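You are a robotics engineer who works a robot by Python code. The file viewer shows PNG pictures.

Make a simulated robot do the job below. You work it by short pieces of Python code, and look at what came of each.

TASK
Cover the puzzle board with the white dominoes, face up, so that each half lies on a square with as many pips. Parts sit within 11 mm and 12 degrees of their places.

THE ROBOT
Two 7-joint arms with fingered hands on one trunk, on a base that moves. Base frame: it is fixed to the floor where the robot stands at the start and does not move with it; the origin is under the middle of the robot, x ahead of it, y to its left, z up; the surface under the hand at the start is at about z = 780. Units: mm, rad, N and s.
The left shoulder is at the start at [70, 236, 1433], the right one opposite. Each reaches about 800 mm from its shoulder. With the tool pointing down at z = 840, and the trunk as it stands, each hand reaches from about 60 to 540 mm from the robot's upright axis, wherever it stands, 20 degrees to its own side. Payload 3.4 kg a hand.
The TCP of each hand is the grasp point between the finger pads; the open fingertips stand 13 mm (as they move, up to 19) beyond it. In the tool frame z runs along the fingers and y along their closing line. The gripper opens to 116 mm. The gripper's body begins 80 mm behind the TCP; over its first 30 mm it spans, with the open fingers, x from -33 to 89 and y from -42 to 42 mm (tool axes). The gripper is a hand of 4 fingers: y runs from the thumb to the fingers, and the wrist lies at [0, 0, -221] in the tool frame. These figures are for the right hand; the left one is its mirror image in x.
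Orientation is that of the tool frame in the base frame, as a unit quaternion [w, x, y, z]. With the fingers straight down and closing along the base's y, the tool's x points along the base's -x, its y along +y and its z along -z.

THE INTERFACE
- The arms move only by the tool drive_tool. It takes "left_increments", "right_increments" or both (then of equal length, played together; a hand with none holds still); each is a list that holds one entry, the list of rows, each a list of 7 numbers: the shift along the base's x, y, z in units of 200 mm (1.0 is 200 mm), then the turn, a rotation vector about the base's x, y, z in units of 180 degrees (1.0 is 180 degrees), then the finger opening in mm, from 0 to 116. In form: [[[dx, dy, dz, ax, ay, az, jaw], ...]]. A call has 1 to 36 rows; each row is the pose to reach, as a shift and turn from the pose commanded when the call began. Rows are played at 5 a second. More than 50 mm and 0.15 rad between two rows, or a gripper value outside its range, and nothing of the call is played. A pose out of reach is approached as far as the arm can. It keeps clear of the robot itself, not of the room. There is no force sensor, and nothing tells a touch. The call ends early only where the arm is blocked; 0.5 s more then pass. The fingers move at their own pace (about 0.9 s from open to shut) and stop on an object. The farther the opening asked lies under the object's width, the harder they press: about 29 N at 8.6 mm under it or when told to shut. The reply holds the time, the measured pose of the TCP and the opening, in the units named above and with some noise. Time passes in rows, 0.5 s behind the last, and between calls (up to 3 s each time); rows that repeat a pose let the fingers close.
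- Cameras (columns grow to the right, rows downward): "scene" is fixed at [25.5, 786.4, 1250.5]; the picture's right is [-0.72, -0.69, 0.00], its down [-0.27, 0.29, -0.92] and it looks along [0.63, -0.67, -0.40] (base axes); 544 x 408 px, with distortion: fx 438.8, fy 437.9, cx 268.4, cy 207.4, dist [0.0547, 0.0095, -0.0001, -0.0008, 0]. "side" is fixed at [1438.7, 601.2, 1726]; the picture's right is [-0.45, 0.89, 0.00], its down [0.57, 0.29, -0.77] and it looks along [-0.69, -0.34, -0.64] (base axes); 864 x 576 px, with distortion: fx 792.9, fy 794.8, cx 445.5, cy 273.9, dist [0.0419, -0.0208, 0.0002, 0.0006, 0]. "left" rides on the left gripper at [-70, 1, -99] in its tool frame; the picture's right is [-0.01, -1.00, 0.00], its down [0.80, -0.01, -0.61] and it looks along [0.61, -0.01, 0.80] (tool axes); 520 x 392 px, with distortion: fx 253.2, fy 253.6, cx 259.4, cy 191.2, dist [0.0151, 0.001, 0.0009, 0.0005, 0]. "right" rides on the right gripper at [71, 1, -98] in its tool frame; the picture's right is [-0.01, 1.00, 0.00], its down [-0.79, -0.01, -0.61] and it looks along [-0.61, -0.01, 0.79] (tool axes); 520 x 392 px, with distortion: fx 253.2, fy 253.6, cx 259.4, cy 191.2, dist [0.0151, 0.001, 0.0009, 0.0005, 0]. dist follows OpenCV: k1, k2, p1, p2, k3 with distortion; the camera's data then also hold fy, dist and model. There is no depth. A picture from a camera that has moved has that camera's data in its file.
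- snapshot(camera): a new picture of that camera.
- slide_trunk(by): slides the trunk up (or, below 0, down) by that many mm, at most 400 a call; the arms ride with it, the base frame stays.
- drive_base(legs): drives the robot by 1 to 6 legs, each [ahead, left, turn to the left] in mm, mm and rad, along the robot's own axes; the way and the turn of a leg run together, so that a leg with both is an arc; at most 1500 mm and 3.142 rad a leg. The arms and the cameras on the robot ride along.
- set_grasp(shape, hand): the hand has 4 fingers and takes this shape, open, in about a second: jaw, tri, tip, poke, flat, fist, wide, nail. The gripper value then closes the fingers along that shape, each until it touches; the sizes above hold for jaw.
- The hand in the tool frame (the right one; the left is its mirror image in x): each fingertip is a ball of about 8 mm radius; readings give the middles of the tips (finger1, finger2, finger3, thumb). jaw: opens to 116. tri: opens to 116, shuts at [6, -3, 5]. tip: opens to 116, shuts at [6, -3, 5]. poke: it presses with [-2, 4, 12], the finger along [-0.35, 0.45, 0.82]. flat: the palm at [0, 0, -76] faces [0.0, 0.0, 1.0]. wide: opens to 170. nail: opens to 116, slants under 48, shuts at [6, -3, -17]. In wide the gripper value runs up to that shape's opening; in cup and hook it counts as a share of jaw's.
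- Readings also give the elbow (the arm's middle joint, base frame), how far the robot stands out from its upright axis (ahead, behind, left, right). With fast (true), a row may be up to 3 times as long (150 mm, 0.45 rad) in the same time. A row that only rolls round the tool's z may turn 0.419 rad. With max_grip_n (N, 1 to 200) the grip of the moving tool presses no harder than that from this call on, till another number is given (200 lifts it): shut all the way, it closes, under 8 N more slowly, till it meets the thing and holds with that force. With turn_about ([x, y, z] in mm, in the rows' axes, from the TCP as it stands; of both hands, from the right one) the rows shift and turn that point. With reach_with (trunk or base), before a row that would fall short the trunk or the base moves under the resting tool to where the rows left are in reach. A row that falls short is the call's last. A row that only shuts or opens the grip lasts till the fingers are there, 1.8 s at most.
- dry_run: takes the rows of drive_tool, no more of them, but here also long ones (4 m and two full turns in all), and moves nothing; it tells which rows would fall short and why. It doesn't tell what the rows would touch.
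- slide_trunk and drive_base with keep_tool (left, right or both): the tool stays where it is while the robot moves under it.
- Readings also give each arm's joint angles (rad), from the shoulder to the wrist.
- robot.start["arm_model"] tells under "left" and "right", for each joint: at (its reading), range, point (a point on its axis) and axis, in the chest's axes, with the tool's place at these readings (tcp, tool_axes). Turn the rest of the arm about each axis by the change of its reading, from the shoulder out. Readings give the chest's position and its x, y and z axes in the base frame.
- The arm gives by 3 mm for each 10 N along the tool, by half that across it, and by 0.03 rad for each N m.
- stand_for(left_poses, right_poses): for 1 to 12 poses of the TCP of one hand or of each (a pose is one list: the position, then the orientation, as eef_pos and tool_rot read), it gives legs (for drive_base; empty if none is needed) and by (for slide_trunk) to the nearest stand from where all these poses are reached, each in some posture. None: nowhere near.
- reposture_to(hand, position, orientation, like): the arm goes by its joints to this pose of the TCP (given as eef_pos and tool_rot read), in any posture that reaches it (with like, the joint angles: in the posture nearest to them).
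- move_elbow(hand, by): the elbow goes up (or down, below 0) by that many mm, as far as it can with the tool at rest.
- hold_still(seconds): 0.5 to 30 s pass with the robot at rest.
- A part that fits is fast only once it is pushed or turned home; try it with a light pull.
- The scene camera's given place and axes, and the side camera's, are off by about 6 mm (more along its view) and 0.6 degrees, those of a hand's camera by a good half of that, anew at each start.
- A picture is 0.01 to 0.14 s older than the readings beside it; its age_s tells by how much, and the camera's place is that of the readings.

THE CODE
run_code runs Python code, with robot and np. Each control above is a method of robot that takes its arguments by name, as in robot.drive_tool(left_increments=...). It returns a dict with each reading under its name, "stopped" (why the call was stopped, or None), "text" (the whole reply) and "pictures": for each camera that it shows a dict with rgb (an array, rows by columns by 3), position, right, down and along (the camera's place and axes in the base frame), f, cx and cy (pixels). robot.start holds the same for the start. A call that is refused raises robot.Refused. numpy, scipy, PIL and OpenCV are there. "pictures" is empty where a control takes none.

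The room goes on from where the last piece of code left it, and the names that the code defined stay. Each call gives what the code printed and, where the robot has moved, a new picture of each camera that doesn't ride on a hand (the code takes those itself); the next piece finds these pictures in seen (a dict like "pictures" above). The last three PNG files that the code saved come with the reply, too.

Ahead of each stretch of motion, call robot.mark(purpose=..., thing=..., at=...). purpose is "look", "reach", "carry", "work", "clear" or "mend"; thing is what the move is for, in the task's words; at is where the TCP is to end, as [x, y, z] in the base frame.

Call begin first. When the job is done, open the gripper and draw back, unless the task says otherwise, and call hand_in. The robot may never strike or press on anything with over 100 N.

Request:
begin()

```text
The code runs in /workdir/runs/start0.
time_s: 0.0
left_eef_pos: [364.1, 295.1, 1031.3]
left_tool_rot: [-0.001, 0.0, 1.0, 0.0]
left_width: 116.1
left_shape: jaw
left_fingertips: [[-18.3, 66.3, 4.3], [19.2, 65.7, 5.0], [19.1, -66.3, 4.5], [-19.4, -66.3, 5.3]]
left_joint angles: [-0.009, 0.89, -0.332, 2.058, 0.824, -1.634, 2.149]
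left_elbow: [94.3, 444.9, 1254.4]
right_eef_pos: [338.8, -81.5, 1012.5]
right_tool_rot: [-0.001, 0.0, 1.0, 0.0]
right_width: 115.8
right_shape: jaw
right_fingertips: [[19.2, 66.4, 4.7], [-18.7, 65.2, 5.6], [-19.3, -65.2, 4.3], [19.2, -65.8, 4.8]]
right_joint angles: [0.291, 0.424, -0.901, 1.977, 0.503, -1.799, -0.572]
right_elbow: [163.6, -331.3, 1189.6]
trunk travel left (down, up): [-940.0, 0.0]
robot x, y, heading: [1.7, -1.5, -0.0]
stands out: [459.0, 263.0, 521.0, 397.0]
chest position: [1.9, 1.0, 1433.2]
chest axes: [[1.0, 0.0, -0.0017], [0.0, 1.0, -0.0007], [0.0017, 0.0007, 1.0]]
at 0 s; pictures: scene, side
```

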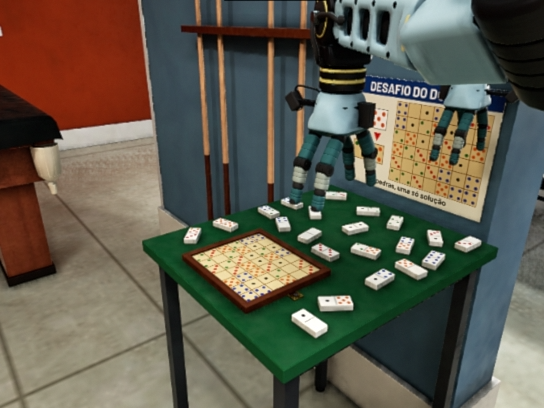

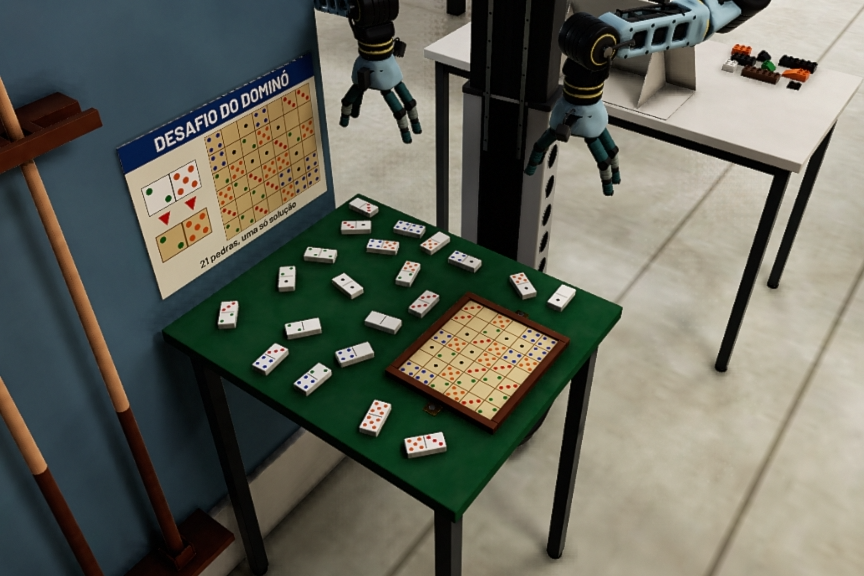

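```python
import cv2, json, pickle
from PIL import Image
print(robot.start.keys())
print({k:(v if k!='pictures' else None) for k,v in robot.start.items() if k not in('text',)})
pics={}
for c in ['scene','side','left','right']:
    r=robot.snapshot(camera=c)
    p=r['pictures'][c]
    pics[c]=p
    print(c,{k:v for k,v in p.items() if k!='rgb'})
def up(a,s=2): return cv2.resize(a,None,fx=s,fy=s,interpolation=cv2.INTER_CUBIC)
Image.fromarray(up(pics['left']['rgb'])).save('l.png')
Image.fromarray(up(pics['right']['rgb'])).save('r.png')
Image.fromarray(up(pics['side']['rgb'][170:480,150:630],3)).save('s.png')
```

```text
dict_keys(['stopped', 'text', 'time_s', 'left_eef_pos', 'left_tool_rot', 'left_width', 'left_shape', 'left_fingertips', 'left_joint angles', 'left_elbow', 'right_eef_pos', 'right_tool_rot', 'right_width', 'right_shape', 'right_fingertips', 'right_joint angles', 'right_elbow', 'trunk travel left (down, up)', 'robot x, y, heading', 'stands out', 'chest position', 'chest axes', 'pictures', 'arm_model'])
{'stopped': None, 'time_s': 0.0, 'left_eef_pos': [364.1, 295.1, 1031.3], 'left_tool_rot': [-0.001, 0.0, 1.0, 0.0], 'left_width': 116.1, 'left_shape': 'jaw', 'left_fingertips': [[-18.3, 66.3, 4.3], [19.2, 65.7, 5.0], [19.1, -66.3, 4.5], [-19.4, -66.3, 5.3]], 'left_joint angles': [-0.009, 0.89, -0.332, 2.058, 0.824, -1.634, 2.149], 'left_elbow': [94.3, 444.9, 1254.4], 'right_eef_pos': [338.8, -81.5, 1012.5], 'right_tool_rot': [-0.001, 0.0, 1.0, 0.0], 'right_width': 115.8, 'right_shape': 'jaw', 'right_fingertips': [[19.2, 66.4, 4.7], [-18.7, 65.2, 5.6], [-19.3, -65.2, 4.3], [19.2, -65.8, 4.8]], 'right_joint angles': [0.291, 0.424, -0.901, 1.977, 0.503, -1.799, -0.572], 'right_elbow': [163.6, -331.3, 1189.6], 'trunk travel left (down, up)': [-940.0, 0.0], 'robot x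, y, heading': [1.7, -1.5, -0.0], 'stands out': [459.0, 263.0, 521.0, 397.0], 'chest position': [1.9, 1.0, 1433.2], 'chest axes': [[1.0, 0.0, -0.0017], [0.0, 1.0, -0.0007], [0.0017, 0.0007, 1.0]], 'pictures': None, 'arm_model': {'left': {'at': [-0.00908, 0.89064, -0.33144, 2.05722, 0.82327, -1.63328, 2.1478], 'range': [[-1.15192, 2.96706], [-0.40143, 2.56563], [-2.56563, 2.56563], [0.03491, 2.51327], [-2.86234, 2.86234], [-2.00713, 2.00713], [-3.00197, 3.00197]], 'point': [[67.6, 168.1, 0.3], [67.6, 235.0, 0.4], [67.2, 298.8, -51.2], [93.4, 441.9, -178.9], [187.1, 406.0, -192.1], [359.7, 293.7, -179.0], [359.9, 293.7, -234.0]], 'axis': [[0.0, -1.0, -0.0007], [1.0, 0.0, -0.0073], [0.0046, -0.7779, 0.6284], [-0.3307, -0.5942, -0.7332], [-0.8364, 0.5443, -0.0638], [-0.5453, -0.8382, -0.0019], [-0.0022, -0.0008, 1.0]], 'slides': [False, False, False, False, False, False, False], 'tcp': [360.2, 293.9, -400.4], 'tool_axes': [[-1.0, -0.0001, -0.0022], [-0.0001, 1.0, 0.0008], [0.0022, 0.0008, -1.0]]}, 'right': {'at': [0.29217, 0.42342, -0.90076, 1.97676, 0.50318, -1.79874, -0.57247], 'range': [[-1.15192, 2.96706], [-0.40143, 2.56563], [-2.56563, 2.56563], [0.03491, 2.51327], [-2.86234, 2.86234], [-2.00713, 2.00713], [-3.00197, 3.00197]], 'point': [[67.6, -170.3, 0.1], [67.6, -237.2, 0.0], [89.2, -270.8, -71.6], [159.5, -328.9, -242.4], [225.5, -252.1, -244.7], [334.4, -83.2, -197.8], [334.5, -83.1, -252.8]], 'axis': [[0.0, -1.0, -0.0007], [-0.9571, 0.0002, -0.2897], [0.2641, -0.4102, -0.8729], [0.6762, -0.5665, 0.4709], [0.5275, 0.8186, 0.2273], [0.8404, -0.542, 0.0015], [0.002, 0.0004, -1.0]], 'slides': [False, False, False, False, False, False, False], 'tcp': [334.8, -83.1, -419.3], 'tool_axes': [[-1.0, 0.0004, -0.002], [0.0004, 1.0, 0.0004], [0.002, 0.0004, -1.0]]}}}
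scene {'position': array([  25.5,  786.4, 1250.5]), 'right': array([-0.7244, -0.6894,  0.    ]), 'down': array([-0.2732,  0.2871, -0.9181]), 'along': array([ 0.6329, -0.6651, -0.3964]), 'f': 438.8, 'cx': 268.4, 'cy': 207.4, 'fy': 437.9, 'dist': array([ 0.0547,  0.0095, -0.0001, -0.0008,  0.    ]), 'model': 'radial', 'age_s': 0.069}
side {'position': array([1438.7,  601.2, 1726. ]), 'right': array([-0.4465,  0.8948,  0.    ]), 'down': array([ 0.5732,  0.286 , -0.7679]), 'along': array([-0.6871, -0.3429, -0.6406]), 'f': 792.9, 'cx': 445.5, 'cy': 273.9, 'fy': 794.8, 'dist': array([ 0.0419, -0.0208,  0.0002,  0.0006,  0.    ]), 'model': 'radial', 'age_s': 0.09}
left {'position': array([ 435.2,  295.8, 1131. ]), 'right': array([ 0.0095, -1.    , -0.0011]), 'down': array([-0.7939, -0.0083,  0.6079]), 'along': array([-0.608 , -0.0049, -0.794 ]), 'f': 253.2, 'cx': 259.4, 'cy': 191.2, 'fy': 253.6, 'dist': array([0.0151, 0.001 , 0.0009, 0.0005, 0.    ]), 'model': 'radial', 'age_s': 0.068}
right {'position': array([ 266. ,  -81.3, 1112.8]), 'right': array([ 0.0092,  1.    , -0.002 ]), 'down': array([ 0.7957, -0.0061,  0.6057]), 'along': array([ 0.6056, -0.0072, -0.7957]), 'f': 253.2, 'cx': 259.4, 'cy': 191.2, 'fy': 253.6, 'dist': array([0.0151, 0.001 , 0.0009, 0.0005, 0.    ]), 'model': 'radial', 'age_s': 0.085}
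at 0 s; pictures: l.png, r.png, s.png
```

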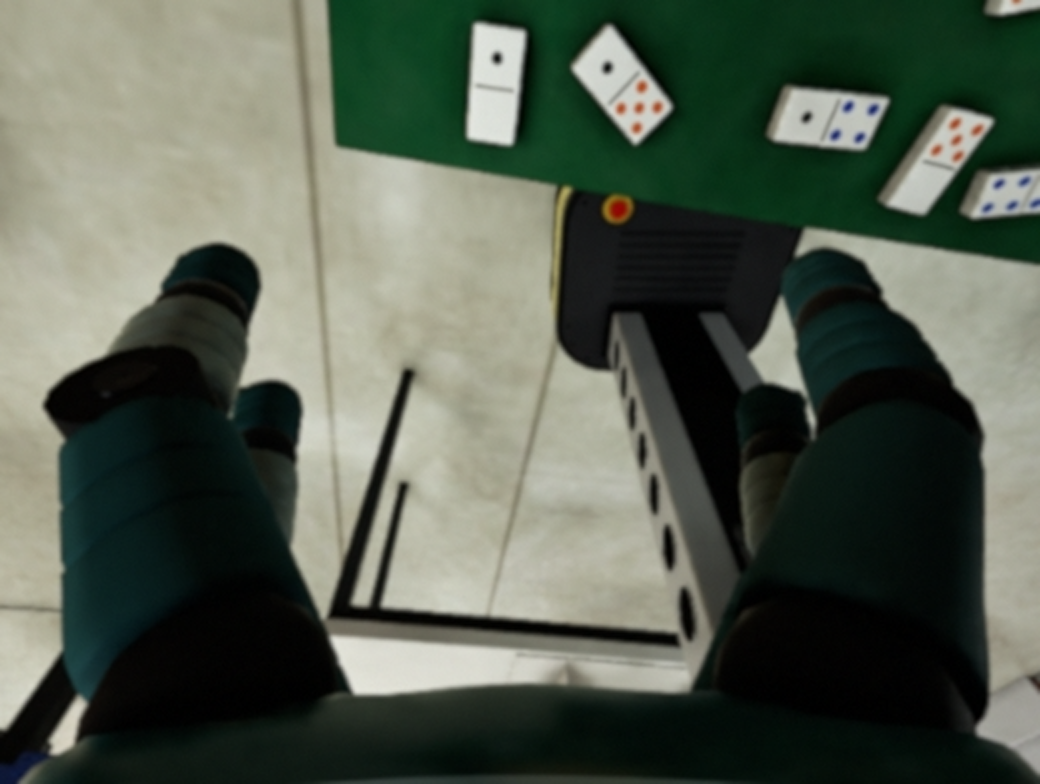

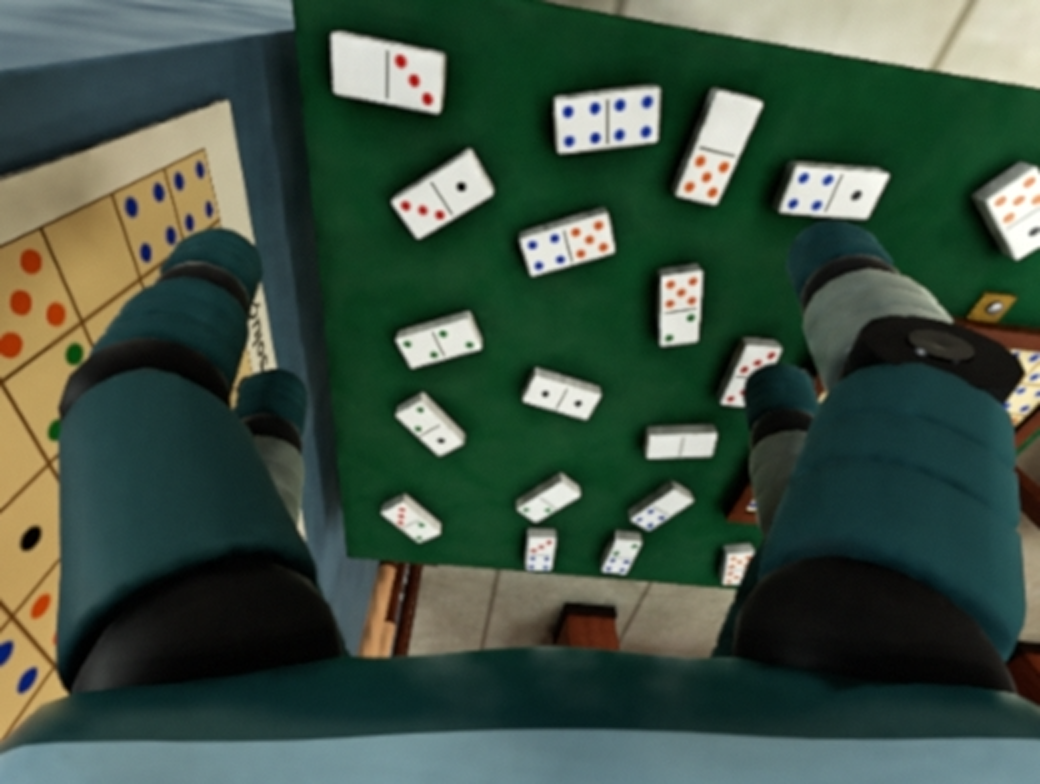

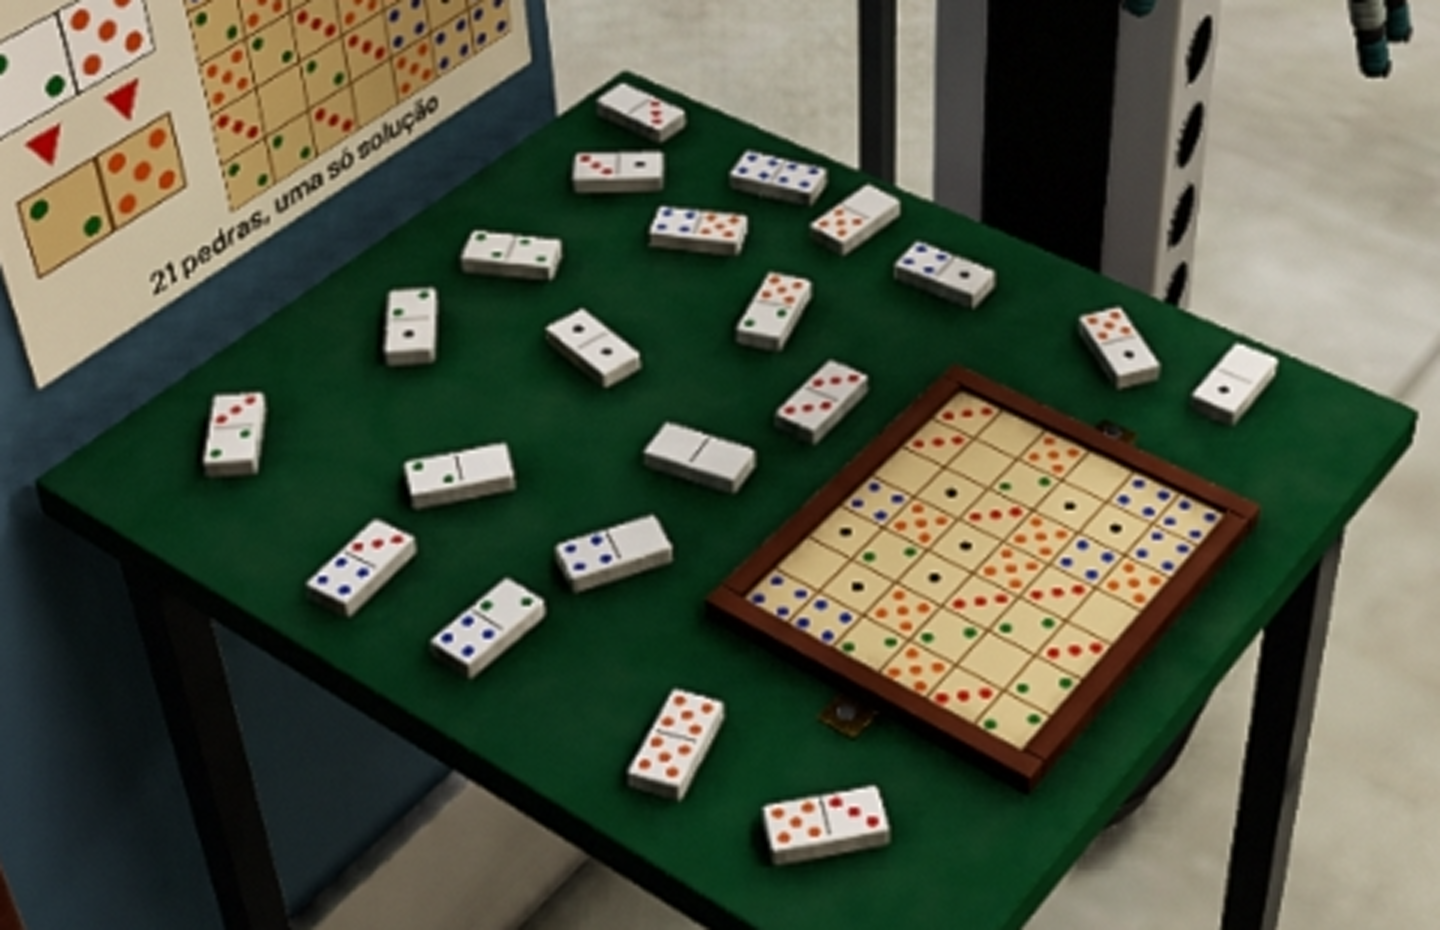

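```python
def snap(c,n=1):
    acc=None;ps=[]
    for i in range(n):
        p=robot.snapshot(camera=c)['pictures'][c]
        ps.append(p)
    q=dict(ps[-1]); q['rgb']=np.clip(np.mean([p['rgb'].astype(np.float32) for p in ps],0)+.5,0,255).astype(np.uint8)
    for k in ['position','right','down','along']:
        q[k]=np.mean([p[k] for p in ps],0)
    return q
def camR(p):
    R=np.array([p['right'],p['down'],p['along']],float)
    U,S,Vt=np.linalg.svd(R); return U@Vt
def K(p): return np.array([[p['f'],0,p['cx']],[0,p['fy'],p['cy']],[0,0,1.]])
def proj(p,X):
    X=np.asarray(X,float); sh=X.shape[:-1]
    Y=(X.reshape(-1,3)-p['position'])@camR(p).T
    x=Y[:,0]/Y[:,2]; y=Y[:,1]/Y[:,2]
    k1,k2,p1,p2,k3=p['dist']; r2=x*x+y*y
    d=1+k1*r2+k2*r2**2+k3*r2**3
    xd=x*d+2*p1*x*y+p2*(r2+2*x*x); yd=y*d+p1*(r2+2*y*y)+2*p2*x*y
    return np.stack([p['f']*xd+p['cx'],p['fy']*yd+p['cy']],-1).reshape(sh+(2,))
def ray(p,uv):
    uv=np.asarray(uv,float).reshape(-1,1,2)
    n=cv2.undistortPoints(uv,K(p),np.array(p['dist'])).reshape(-1,2)
    d=np.c_[n,np.ones(len(n))]@camR(p)
    return d/np.linalg.norm(d,axis=1,keepdims=True)
def back(p,uv,z):
    d=ray(p,uv); t=(z-p['position'][2])/d[:,2]
    return p['position']+d*t[:,None]
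def top(p,z,x0,x1,y0,y1,s=2):
    # picture: up = +x, right = -y
    xs=x1-(np.arange(int((x1-x0)*s))+.0)/s; ys=y1-(np.arange(int((y1-y0)*s))+.0)/s
    Y,X=np.meshgrid(ys,xs)
    uv=proj(p,np.stack([X,Y,np.full_like(X,z)],-1)).astype(np.float32)
    return cv2.remap(p['rgb'],uv[...,0],uv[...,1],cv2.INTER_CUBIC)
def gridon(im,x0,x1,y0,y1,s,step=50):
    im=im.copy()
    for x in range(int(np.ceil(x0/step))*step,int(x1)+1,step):
        v=int((x1-x)*s); cv2.line(im,(0,v),(12,v),(255,255,0),1); cv2.putText(im,str(x),(14,v+4),0,.4,(255,255,0),1)
    for y in range(int(np.ceil(y0/step))*step,int(y1)+1,step):
        u=int((y1-y)*s); cv2.line(im,(u,0),(u,12),(255,255,0),1); cv2.putText(im,str(y),(u-12,24),0,.4,(255,255,0),1)
    return im
P0={c:snap(c,12) for c in ['scene','side','left','right']}
print(robot.snapshot(camera='side')['text'])
B=(200,880,-260,480)
for c in ['side','scene','right']:
    Image.fromarray(gridon(top(P0[c],785,*B,s=1.6),*B,1.6)).save(c+'_top.png')
```

```text
taken
at 0 s; pictures: side_top.png, scene_top.png, right_top.png
```

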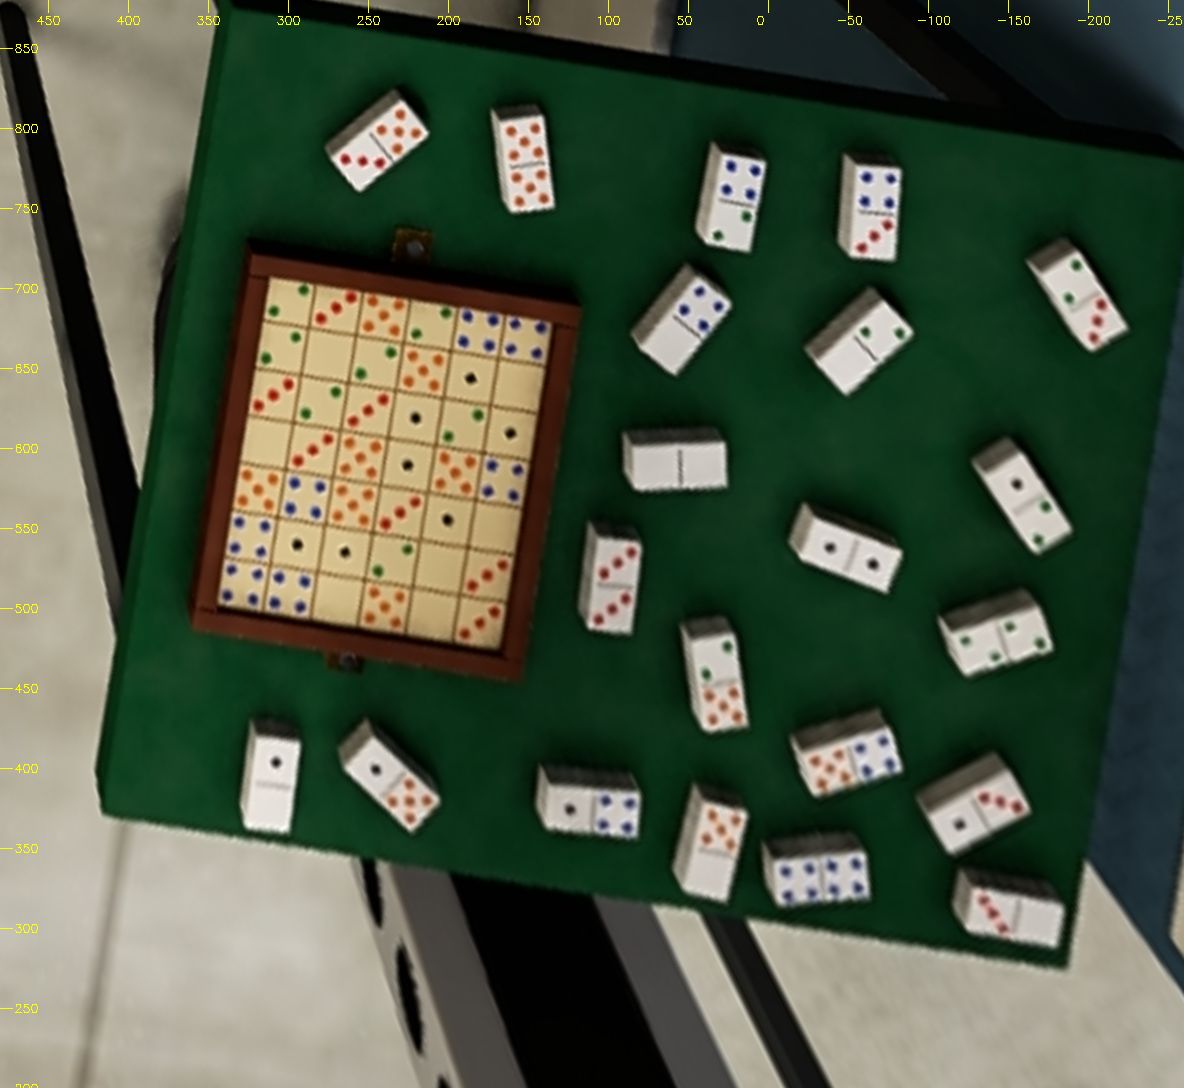

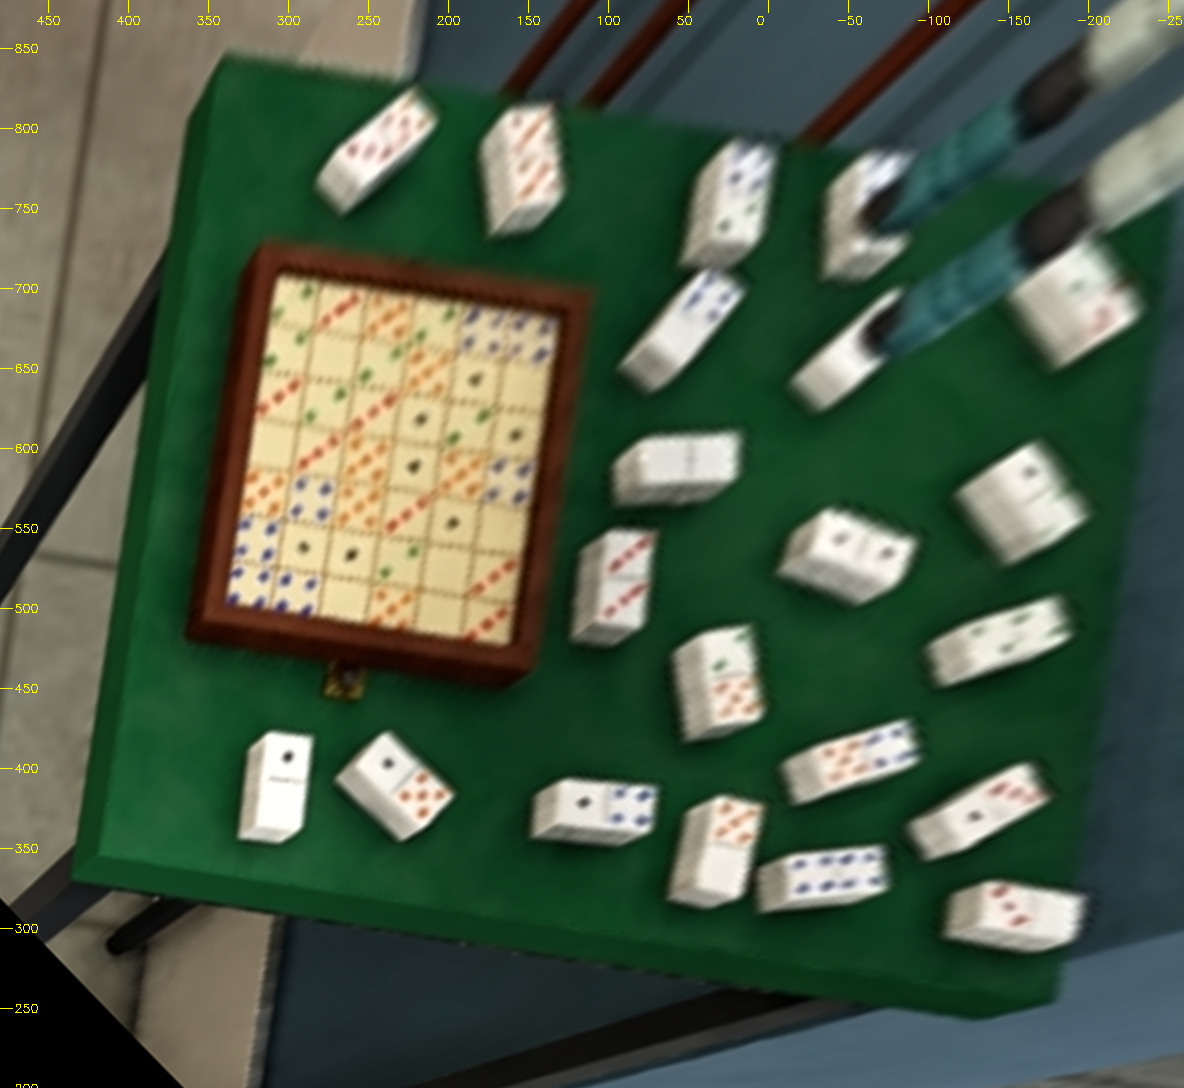

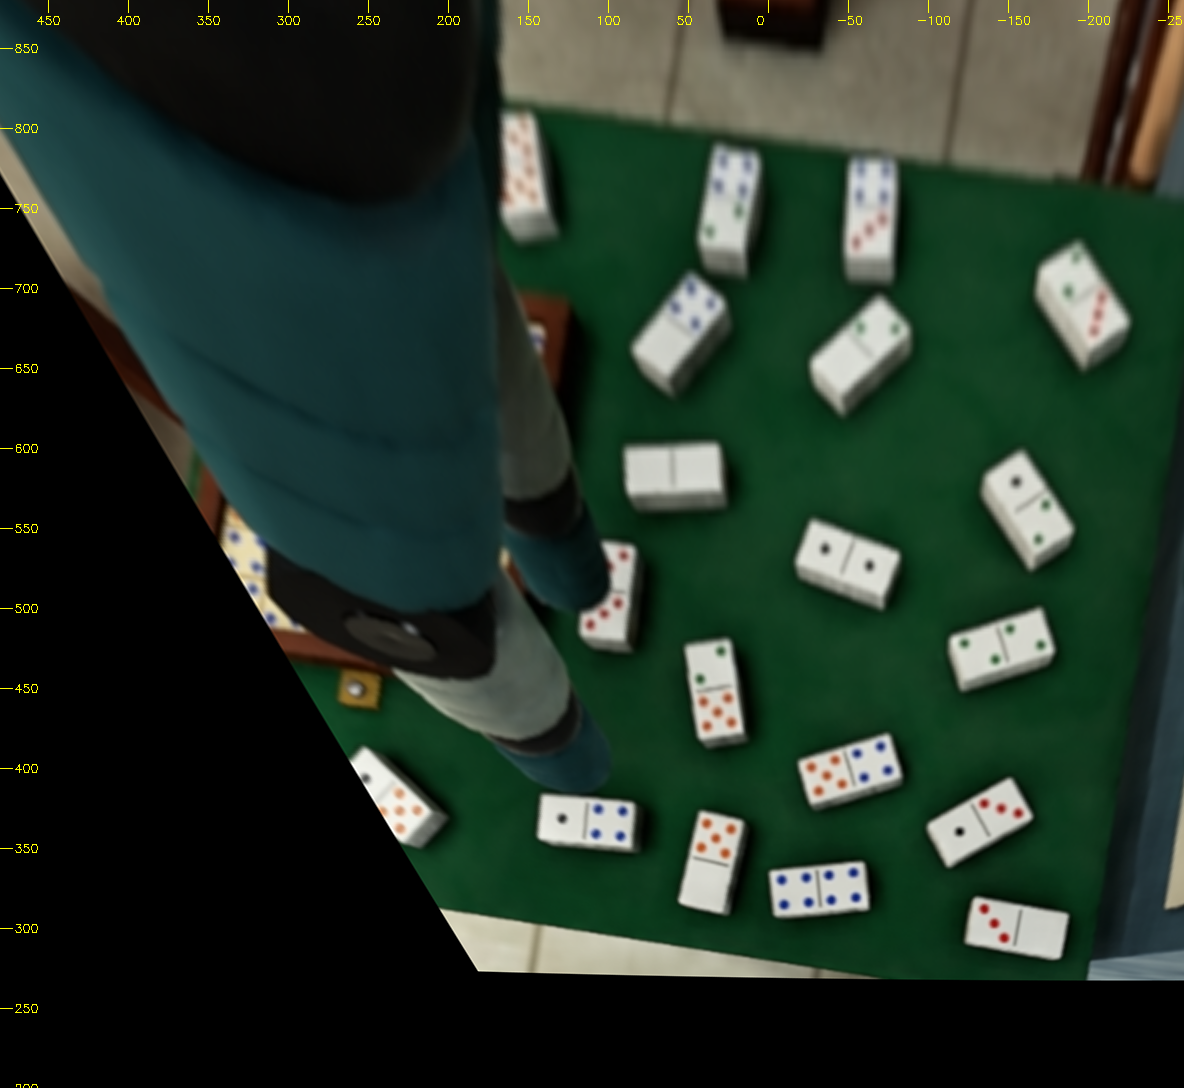

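```python
G=np.array([[2,3,5,2,4,4],[2,0,2,5,1,0],[3,2,3,1,2,1],[0,3,5,1,5,4],[5,4,5,3,1,0],[4,1,1,2,0,3],[4,4,0,5,0,3]])
print(np.bincount(G.ravel()))
sols=[]
def solve(used,cov,pl):
    fr=[(r,c) for r in range(7) for c in range(6) if (r,c) not in cov]
    if not fr: sols.append(list(pl)); return
    r,c=fr[0]
    for r2,c2 in((r,c+1),(r+1,c)):
        if r2<7 and c2<6 and (r2,c2) not in cov:
            k=tuple(sorted((int(G[r,c]),int(G[r2,c2]))))
            if k not in used: solve(used|{k},cov|{(r,c),(r2,c2)},pl+[(k,(r,c),(r2,c2))])
solve(set(),set(),[])
print(len(sols))
for s in sols:
    M=[['' for c in range(6)] for r in range(7)]
    for k,a,b in s:
        M[a[0]][a[1]]=M[b[0]][b[1]]='%d%d'%k
    print('\n'.join(' '.join(r) for r in M))
Image.fromarray(up(P0['side']['rgb'][280:440,375:580],6)).save('a.png')
Image.fromarray(up(P0['scene']['rgb'][215:350,170:365],6)).save('b.png')
Image.fromarray(up(P0['right']['rgb'][0:200,150:450],4)).save('c.png')
```

```text
[7 7 7 7 7 7]
1
22 35 35 24 24 04
22 02 25 25 12 04
03 02 13 13 12 14
03 34 55 15 15 14
45 34 55 23 01 01
45 11 11 23 00 33
44 44 05 05 00 33
at 0 s; pictures: a.png, b.png, c.png
```

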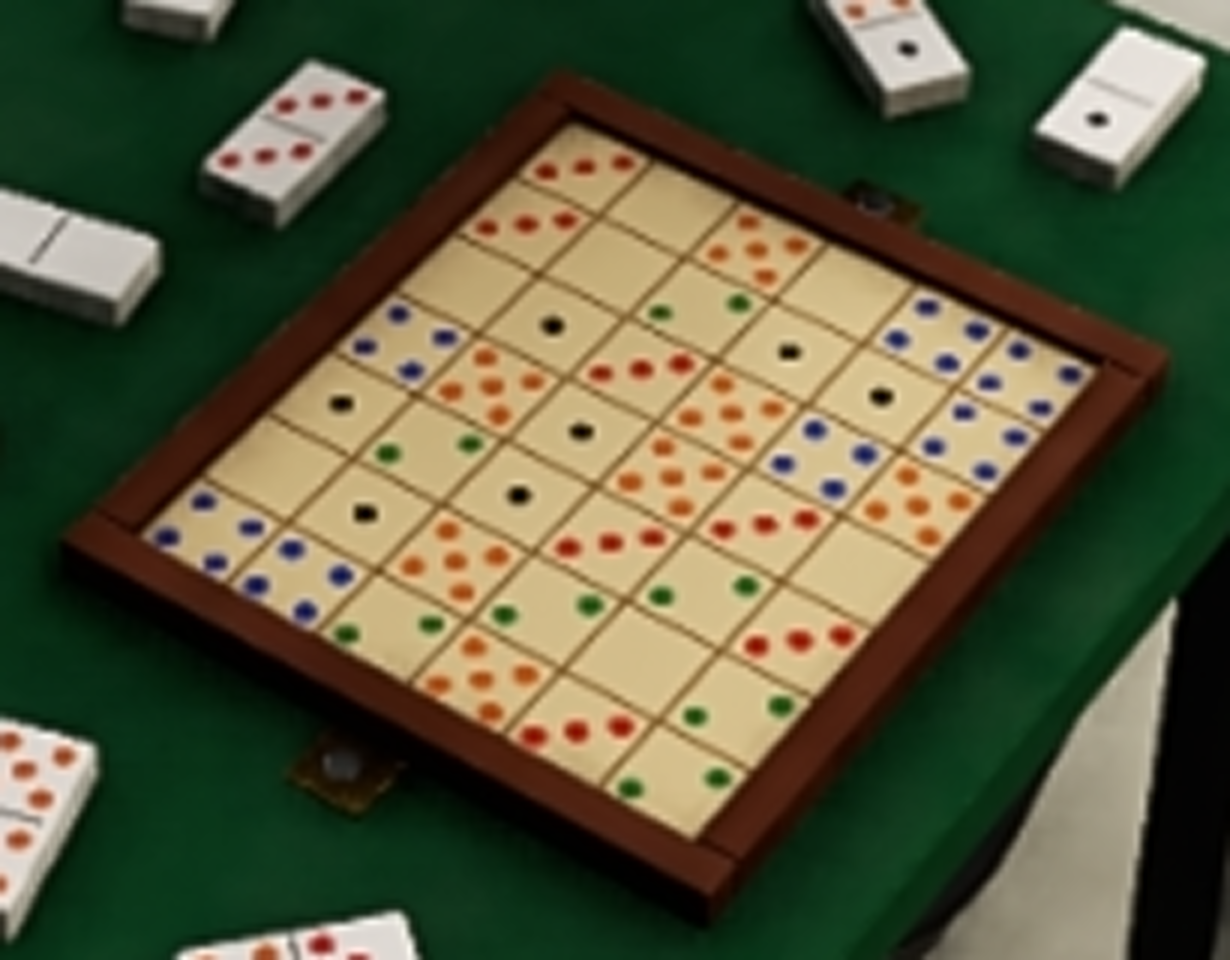

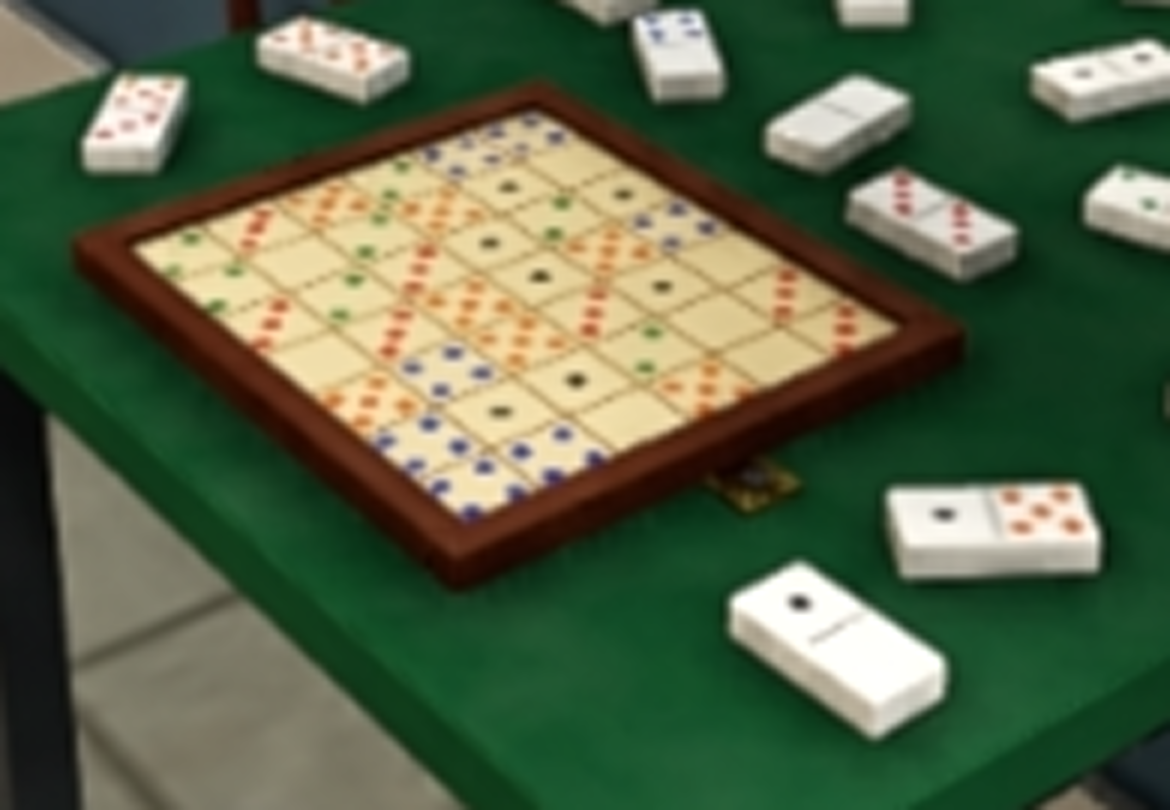

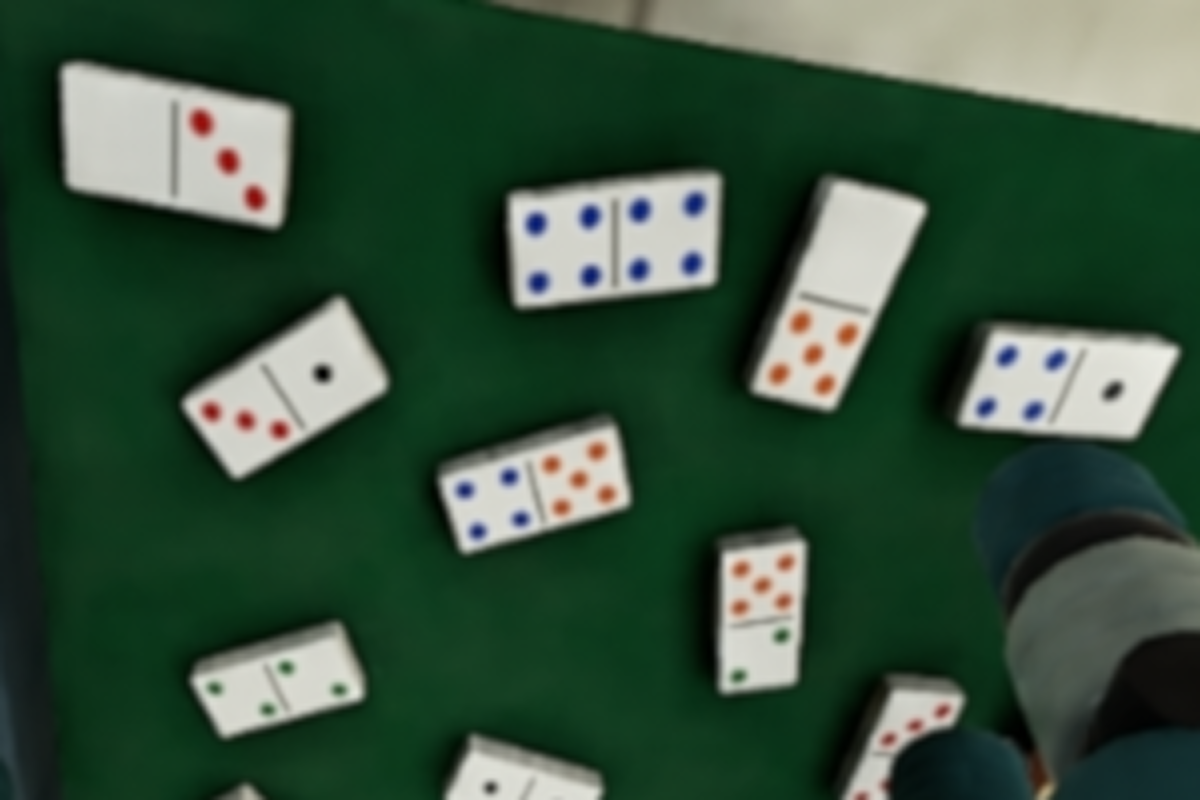

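```python
from scipy.optimize import least_squares
from scipy.spatial.transform import Rotation as Rot
SOL=sols[0]
init={(3,5):[(362,161),(398,131)],(5,5):[(525,141),(530,188)],(2,4):[(732,226),(741,180)],(3,4):[(874,236),(878,190)],
(2,3):[(1073,281),(1098,321)],(0,4):[(671,345),(701,308)],(0,2):[(847,363),(882,332)],(0,0):[(658,467),(704,466)],
(1,2):[(1017,484),(1042,523)],(1,1):[(830,547),(873,564)],(3,3):[(617,562),(612,609)],(2,2):[(980,648),(1025,635)],
(2,5):[(716,661),(724,707)],(4,5):[(875,756),(830,769)],(1,3):[(960,824),(1001,802)],(0,3):[(1039,922),(993,913)],
(4,4):[(799,883),(846,879)],(0,5):[(709,876),(721,830)],(1,4):[(570,809),(617,814)],(1,5):[(376,769),(410,801)],(0,1):[(270,809),(276,762)]}
def px2w(u,v): return np.array([880-v/1.6,480-u/1.6,785.])
def reproj(X,p,z):
    d=X-p['position']; return p['position']+d*(z-p['position'][2])/d[2]
# domino frame: u from low half to high half
D={}
for k,(a,b) in init.items():
    A=reproj(px2w(*a),P0['side'],791);Bq=reproj(px2w(*b),P0['side'],791)
    D[k]=np.array([*(A+Bq)[:2]/2,np.arctan2(*(Bq-A)[1::-1])])
PAT={0:[],1:[(0,0)],2:[(1,-1),(-1,1)],3:[(1,-1),(0,0),(-1,1)],4:[(1,1),(1,-1),(-1,1),(-1,-1)],5:[(1,1),(1,-1),(-1,1),(-1,-1),(0,0)]}
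def dpips(k,c,a):
    return np.array([(s*c+a*i,a*j) for s,n in((-1,k[0]),(1,k[1])) for i,j in PAT[n]]).reshape(-1,2)
def bpips(pitch,a):
    return np.array([((3-r)*pitch+a*i,(2.5-c)*pitch+a*j) for r in range(7) for c in range(6) for i,j in PAT[G[r,c]]])
def R2(t): return np.array([[np.cos(t),-np.sin(t)],[np.sin(t),np.cos(t)]])
def place(pts,pose,z):
    q=np.asarray(pts,float)@R2(pose[2]).T+pose[:2]; return np.c_[q,np.full(len(q),z)]
# soft renderer of a domino: basis images
def dom_basis(p,k,T,dims,box,sig,ss=2):
    # T=(R,t): domino frame (origin top centre) in base
    L,W,H,c,a,rp=dims
    u0,v0,u1,v1=box
    key=(p['f'],box,ss)
    if key not in _rc:
        us=u0+(np.arange((u1-u0)*ss)+.5)/ss-.5; vs=v0+(np.arange((v1-v0)*ss)+.5)/ss-.5
        U,V=np.meshgrid(us,vs)
        n=cv2.undistortPoints(np.stack([U,V],-1).reshape(-1,1,2),K(p),np.array(p['dist'])).reshape(U.shape+(2,))
        if len(_rc)>200:_rc.clear()
        _rc[key]=np.concatenate([n,np.ones(U.shape+(1,))],-1)
    n=_rc[key]
    Rm,t=T
    M=camR(p)@Rm; d=n@M; o=(p['position']-t)@Rm
    def soft(f):
        gy,gx=np.gradient(f); return np.clip(f/(np.hypot(gx,gy)+1e-9)+.5,0,1)
    tt=-o[2]/d[...,2]; x=o[0]+tt*d[...,0]; y=o[1]+tt*d[...,1]
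    def rect(x,y,a,b): return soft(a-x)*soft(a+x)*soft(b-y)*soft(b+y)
    topm=rect(x,y,L/2,W/2)
    out=[topm]
    for s,nn in((-1,k[0]),(1,k[1])):
        if nn:
            dd=np.min([np.hypot(x-s*c-a*i,y-a*j) for i,j in PAT[nn]],0)
            out.append(soft(rp-dd)*(dd<rp*2.2))
    out.append(soft(.5-x)+soft(.5+x)-1); out[-1]=out[-1]*soft(W*.4-y)*soft(W*.4+y)
    for ax,h,hh in((0,L/2,W/2),(1,W/2,L/2)):
        if abs(o[ax])>h+3:
            s=np.sign(o[ax]); tt=(s*h-o[ax])/d[...,ax]; 
            w=o[1-ax]+tt*d[...,1-ax]; z=o[2]+tt*d[...,2]
            out.append(rect(w,z+H/2,hh,H/2)*(tt>0))
        else: out.append(np.zeros_like(x))
    out=np.stack(out,-1).astype(np.float32)
    out=cv2.GaussianBlur(out,(0,0),sig*ss)
    return out.reshape(v1-v0,ss,u1-u0,ss,-1).mean((1,3))
_rc={}
def Tof(pose,z): return (Rot.from_euler('z',pose[2]).as_matrix(),np.array([pose[0],pose[1],z]))
def corners(T,dims,m=0):
    L,W,H=dims[:3]
    return np.array([[sx*(L/2+m),sy*(W/2+m),z] for z in(0,-H) for sx,sy in((1,1),(1,-1),(-1,-1),(-1,1))])@T[0].T+T[1]
def dom_patch(p,T,dims,mpx=3):
    c=proj(p,corners(T,dims)); h,w=p['rgb'].shape[:2]
    box=(max(0,int(c[:,0].min())-mpx-3),max(0,int(c[:,1].min())-mpx-3),min(w,int(c[:,0].max())+mpx+5),min(h,int(c[:,1].max())+mpx+5))
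    if box[2]-box[0]<8 or box[3]-box[1]<8: return None,None
    m=np.zeros((box[3]-box[1],box[2]-box[0]),np.uint8)
    cv2.fillConvexPoly(m,cv2.convexHull(np.round(c-box[:2]).astype(np.int32)),1)
    m=cv2.dilate(m,cv2.getStructuringElement(cv2.MORPH_ELLIPSE,(2*mpx+1,)*2))>0
    return box,m
def dom_res(p,k,T,dims,box,m,sig,ret=False):
    Bs=dom_basis(p,k,T,dims,box,sig)
    A=np.c_[Bs[m],np.ones(m.sum())]; I=p['rgb'][box[1]:box[3],box[0]:box[2]][m].astype(float)
    co=np.linalg.solve(A.T@A+1e-3*np.eye(A.shape[1]),A.T@I)
    if ret: return np.concatenate([Bs,np.ones(m.shape+(1,))],-1)@co,co
    return (A@co-I).ravel()
dims=[58,29,12,14.5,7.4,2.9]
def fit_dom(p,k,pose,z,dims,sig=0.8,its=2,mask=None):
    for it in range(its):
        box,m=dom_patch(p,Tof(pose,z),dims,4 if it==0 else 3)
        if mask is not None: m=m&mask[box[1]:box[3],box[0]:box[2]]
        r=least_squares(lambda q:dom_res(p,k,Tof(pose+q*[1,1,.03],z),dims,box,m,sig),np.zeros(3),jac=lambda q:np.stack([(dom_res(p,k,Tof(pose+(q+e)*[1,1,.03],z),dims,box,m,sig)-dom_res(p,k,Tof(pose+(q-e)*[1,1,.03],z),dims,box,m,sig))/.3 for e in np.eye(3)*.15],1),loss='soft_l1',f_scale=15,max_nfev=15,xtol=1e-3,ftol=1e-4)
        pose=pose+r.x*[1,1,.03]
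    return pose,np.sqrt(np.mean(r.fun**2))
import time;t0=time.time()
F={c:{} for c in P0}
vis={'side':list(D),'scene':[k for k in D if k not in[(3,4),(0,2),(2,3)]],'right':[k for k in D if k not in[(3,5),(5,5),(3,3),(1,5),(0,1)]],'left':[(0,1),(1,5),(1,4),(0,5)]}
for c in vis:
    for k in vis[c]:
        F[c][k]=fit_dom(P0[c],k,D[k]+(0 if c=='side' else np.array([-2,0,0])),791,dims,its=3)
print(time.time()-t0)
for k in D: print(k,*[ (c,np.round(F[c][k][0]*[1,1,57.3],1).tolist(),round(F[c][k][1])) for c in F if k in F[c]])
```

```text
43.32309293746948
(3, 5) ('scene', [784.3, 245.1, -50.1], 14) ('side', [793.1, 244.7, -50.7], 16)
(5, 5) ('scene', [773.6, 154.7, -173.1], 12) ('side', [781.5, 153.8, -172.8], 17)
(2, 4) ('scene', [749.6, 25.8, -10.3], 35) ('side', [757.8, 23.8, -11.0], 17) ('right', [747.1, 22.6, -10.5], 13)
(3, 4) ('side', [751.5, -63.0, -4.2], 16) ('right', [742.1, -64.4, -3.3], 23)
(2, 3) ('side', [696.6, -192.1, -147.1], 15) ('right', [688.2, -195.6, -146.9], 7)
(0, 4) ('scene', [674.6, 55.0, -39.3], 21) ('side', [681.3, 54.9, -39.2], 15) ('right', [669.3, 53.3, -39.0], 7)
(0, 2) ('side', [667.8, -56.1, -47.5], 14) ('right', [657.0, -58.2, -47.2], 7)
(0, 0) ('scene', [586.3, 58.0, -87.5], 11) ('side', [594.2, 58.7, -87.6], 12) ('right', [581.2, 57.2, -87.5], 7)
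(1, 2) ('scene', [565.1, -157.6, -145.6], 10) ('side', [571.1, -157.4, -146.6], 13) ('right', [560.7, -161.4, -146.9], 6)
(1, 1) ('scene', [532.0, -47.9, -111.2], 11) ('side', [538.9, -47.8, -110.9], 15) ('right', [526.9, -49.9, -110.9], 7)
(3, 3) ('scene', [512.3, 98.4, 173.1], 11) ('side', [520.1, 99.4, 173.7], 13)
(2, 2) ('scene', [478.7, -142.7, -72.2], 10) ('side', [485.7, -141.5, -73.1], 14) ('right', [473.5, -145.3, -72.5], 7)
(2, 5) ('scene', [452.4, 32.3, -171.8], 11) ('side', [459.6, 34.4, -171.5], 15) ('right', [446.4, 31.7, -171.8], 8)
(4, 5) ('scene', [403.3, -50.8, 106.9], 11) ('side', [410.7, -48.2, 106.3], 15) ('right', [397.1, -51.3, 106.5], 11)
(1, 3) ('scene', [373.0, -129.6, -59.9], 11) ('side', [379.2, -127.3, -61.6], 12) ('right', [365.6, -131.7, -60.7], 8)
(0, 3) ('scene', [307.1, -152.9, 80.6], 13) ('side', [313.9, -149.8, 79.5], 21) ('right', [299.4, -154.5, 79.7], 8)
(4, 4) ('scene', [330.4, -31.9, -84.2], 36) ('side', [338.0, -29.2, -84.1], 14) ('right', [323.5, -32.3, -84.4], 10)
(0, 5) ('scene', [347.4, 33.9, -13.2], 16) ('side', [354.8, 36.8, -13.8], 14) ('left', [350.6, 32.4, -13.3], 11) ('right', [340.4, 33.7, -12.8], 10)
(1, 4) ('scene', [372.1, 109.8, -95.0], 12) ('side', [380.1, 112.6, -95.4], 15) ('left', [375.7, 109.1, -95.2], 9) ('right', [365.2, 110.4, -94.9], 11)
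(1, 5) ('scene', [388.1, 234.6, -133.0], 14) ('side', [396.5, 237.2, -133.2], 15) ('left', [391.6, 235.3, -133.2], 9)
(0, 1) ('scene', [387.8, 308.7, -7.1], 13) ('side', [396.4, 311.9, -7.6], 26) ('left', [391.1, 310.5, -7.0], 10)
at 0 s; pictures: none, as the robot has not moved
```

```python
def numjac(f,n,h):
    return lambda q: np.stack([(f(q+e)-f(q-e))/(2*h) for e in np.eye(n)*h],1)
def gn(f,n,h=.15,its=6,fs=15,q=None):
    q=np.zeros(n) if q is None else q
    for i in range(its):
        r=f(q); J=np.stack([(f(q+e)-r)/h for e in np.eye(n)*h],1) if i<its-2 else numjac(f,n,h)(q)
        w=1/np.sqrt(1+(r/fs)**2)
        dq=-np.linalg.solve(J.T@(J*w[:,None])+1e-3*np.eye(n),J.T@(r*w)); q=q+dq
    return q,np.sqrt(np.mean(f(q)**2))
t0=time.time()
for c,ks in(('right',[(4,5),(2,5),(2,2),(1,2),(1,3),(4,4),(0,5),(2,3),(0,4)]),('left',[(1,5),(1,4)]),('side',[(3,5),(5,5),(2,4),(2,5),(4,5),(1,5)])):
    for k in ks:
        p=P0[c];pose=F[c][k][0]; box,m=dom_patch(p,Tof(pose,791),dims,3)
        sc=np.array([1,1,1,.5,.5,.5])
        f=lambda q:dom_res(p,k,Tof(pose+q[:3]*[1,1,.03],791),np.array(dims)+q[3:9]*sc,box,m,.8+q[9]*.2)
        q,r=gn(f,10,its=5)
        print(c,k,np.round(np.array(dims)+q[3:9]*sc,2),round(.8+q[9]*.2,2),round(r,1))
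print(time.time()-t0)
```

```text
right (4, 5) [58.97 28.07 11.34 14.61  7.58  2.84] 0.85 6.5
right (2, 5) [58.34 28.65 11.04 14.5   7.51  2.89] 0.87 7.5
right (2, 2) [58.88 28.43 11.52 14.59  7.55  2.72] 0.81 5.3
right (1, 2) [58.55 28.36 12.35 14.65  7.65  2.75] 0.83 5.5
right (1, 3) [58.48 28.26 13.32 14.63  7.66  2.76] 0.84 5.2
right (4, 4) [58.32 27.96 13.41 14.55  7.6   2.85] 0.86 6.1
right (0, 5) [58.27 28.17  9.68 14.64  7.58  2.86] 0.91 7.5
right (2, 3) [59.14 29.16 11.61 14.63  7.49  2.91] 0.87 6.0
right (0, 4) [59.3  29.34 10.76 14.85  7.67  2.69] 0.86 6.1
left (1, 5) [58.89 29.04 14.53 14.63  7.6   2.81] 1.17 5.7
left (1, 4) [58.67 28.82 11.67 14.7   7.62  2.73] 1.17 5.5
side (3, 5) [57.86 27.81 10.89 14.5   7.54  3.03] 0.46 10.7
side (5, 5) [57.69 27.31 12.06 14.43  7.49  3.06] 0.43 9.1
side (2, 4) [57.25 27.75 11.35 14.49  7.52  3.05] 0.42 9.5
side (2, 5) [57.99 27.71 10.92 14.38  7.54  3.09] 0.42 8.6
side (4, 5) [57.68 28.2  10.69 14.48  7.45  3.17] 0.43 10.3
side (1, 5) [58.06 27.61 10.66 14.65  7.49  3.22] 0.43 9.4
12.402682065963745
at 0 s; pictures: none, as the robot has not moved
```

```python
def pip_centroids(p,X,rad_mm=3.0,its=2,win=1.7):
    g=p['rgb'].astype(float); g=(g[...,0]*.2+g[...,1]*.6+g[...,2]*.2)
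    out=[]
    for x in X:
        uv=proj(p,x); J=np.stack([proj(p,x+[1,0,0])-uv,proj(p,x+[0,1,0])-uv],1); Ji=np.linalg.inv(J)
        rr=int(np.abs(J).sum(1).max()*rad_mm*win)+2
        ok=True
        for it in range(its+3):
            u0,v0=int(round(uv[0])),int(round(uv[1]))
            if u0-rr<0 or v0-rr<0 or u0+rr>=g.shape[1] or v0+rr>=g.shape[0]: ok=False;break
            V,U=np.mgrid[v0-rr:v0+rr+1,u0-rr:u0+rr+1]; d=np.stack([U-uv[0],V-uv[1]],-1); dm=np.linalg.norm(d@Ji.T,axis=-1)
            I=g[v0-rr:v0+rr+1,u0-rr:u0+rr+1]; w=np.clip((rad_mm*win-dm)/1.0+.5,0,1)
            bg=np.percentile(I[w>0],85); a=np.clip(bg*.92-I,0,None)*w
            if a.sum()<1: ok=False;break
            uv=uv+(d*a[...,None]).sum((0,1))/a.sum()
        out.append(uv if ok else [np.nan]*2)
    return np.array(out)
c1=px2w(289,300);c2=px2w(480,623)
bp0=np.array([*(c1+c2)[:2]/2,np.radians(-9)])
BF={}
for c,off in(('side',[0,0,0]),('scene',[-3,-2,0])):
    q=np.r_[bp0+off,30,7.6]
    for it in range(4):
        uv=pip_centroids(P0[c],place(bpips(*q[3:]),q[:3],785))
        ok=np.isfinite(uv[:,0])
        r=least_squares(lambda q:(proj(P0[c],place(bpips(*q[3:]),q[:3],785))-uv)[ok].ravel(),q,loss='soft_l1',f_scale=.3); q=r.x
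    print(c,q,np.degrees(q[2]),np.median(np.abs(r.fun)),ok.sum()); BF[c]=(q,uv)
```

```text
side [ 5.91819231e+02  2.40098750e+02 -1.60752106e-01  3.01031873e+01
  8.22604440e+00] -9.210417240683704 0.07264562535328878 105
scene [ 5.90417515e+02  2.36736636e+02 -1.52993145e-01  3.02894925e+01
  8.63377714e+00] -8.765861494282536 0.16717115665269944 105
at 0 s; pictures: none, as the robot has not moved
```

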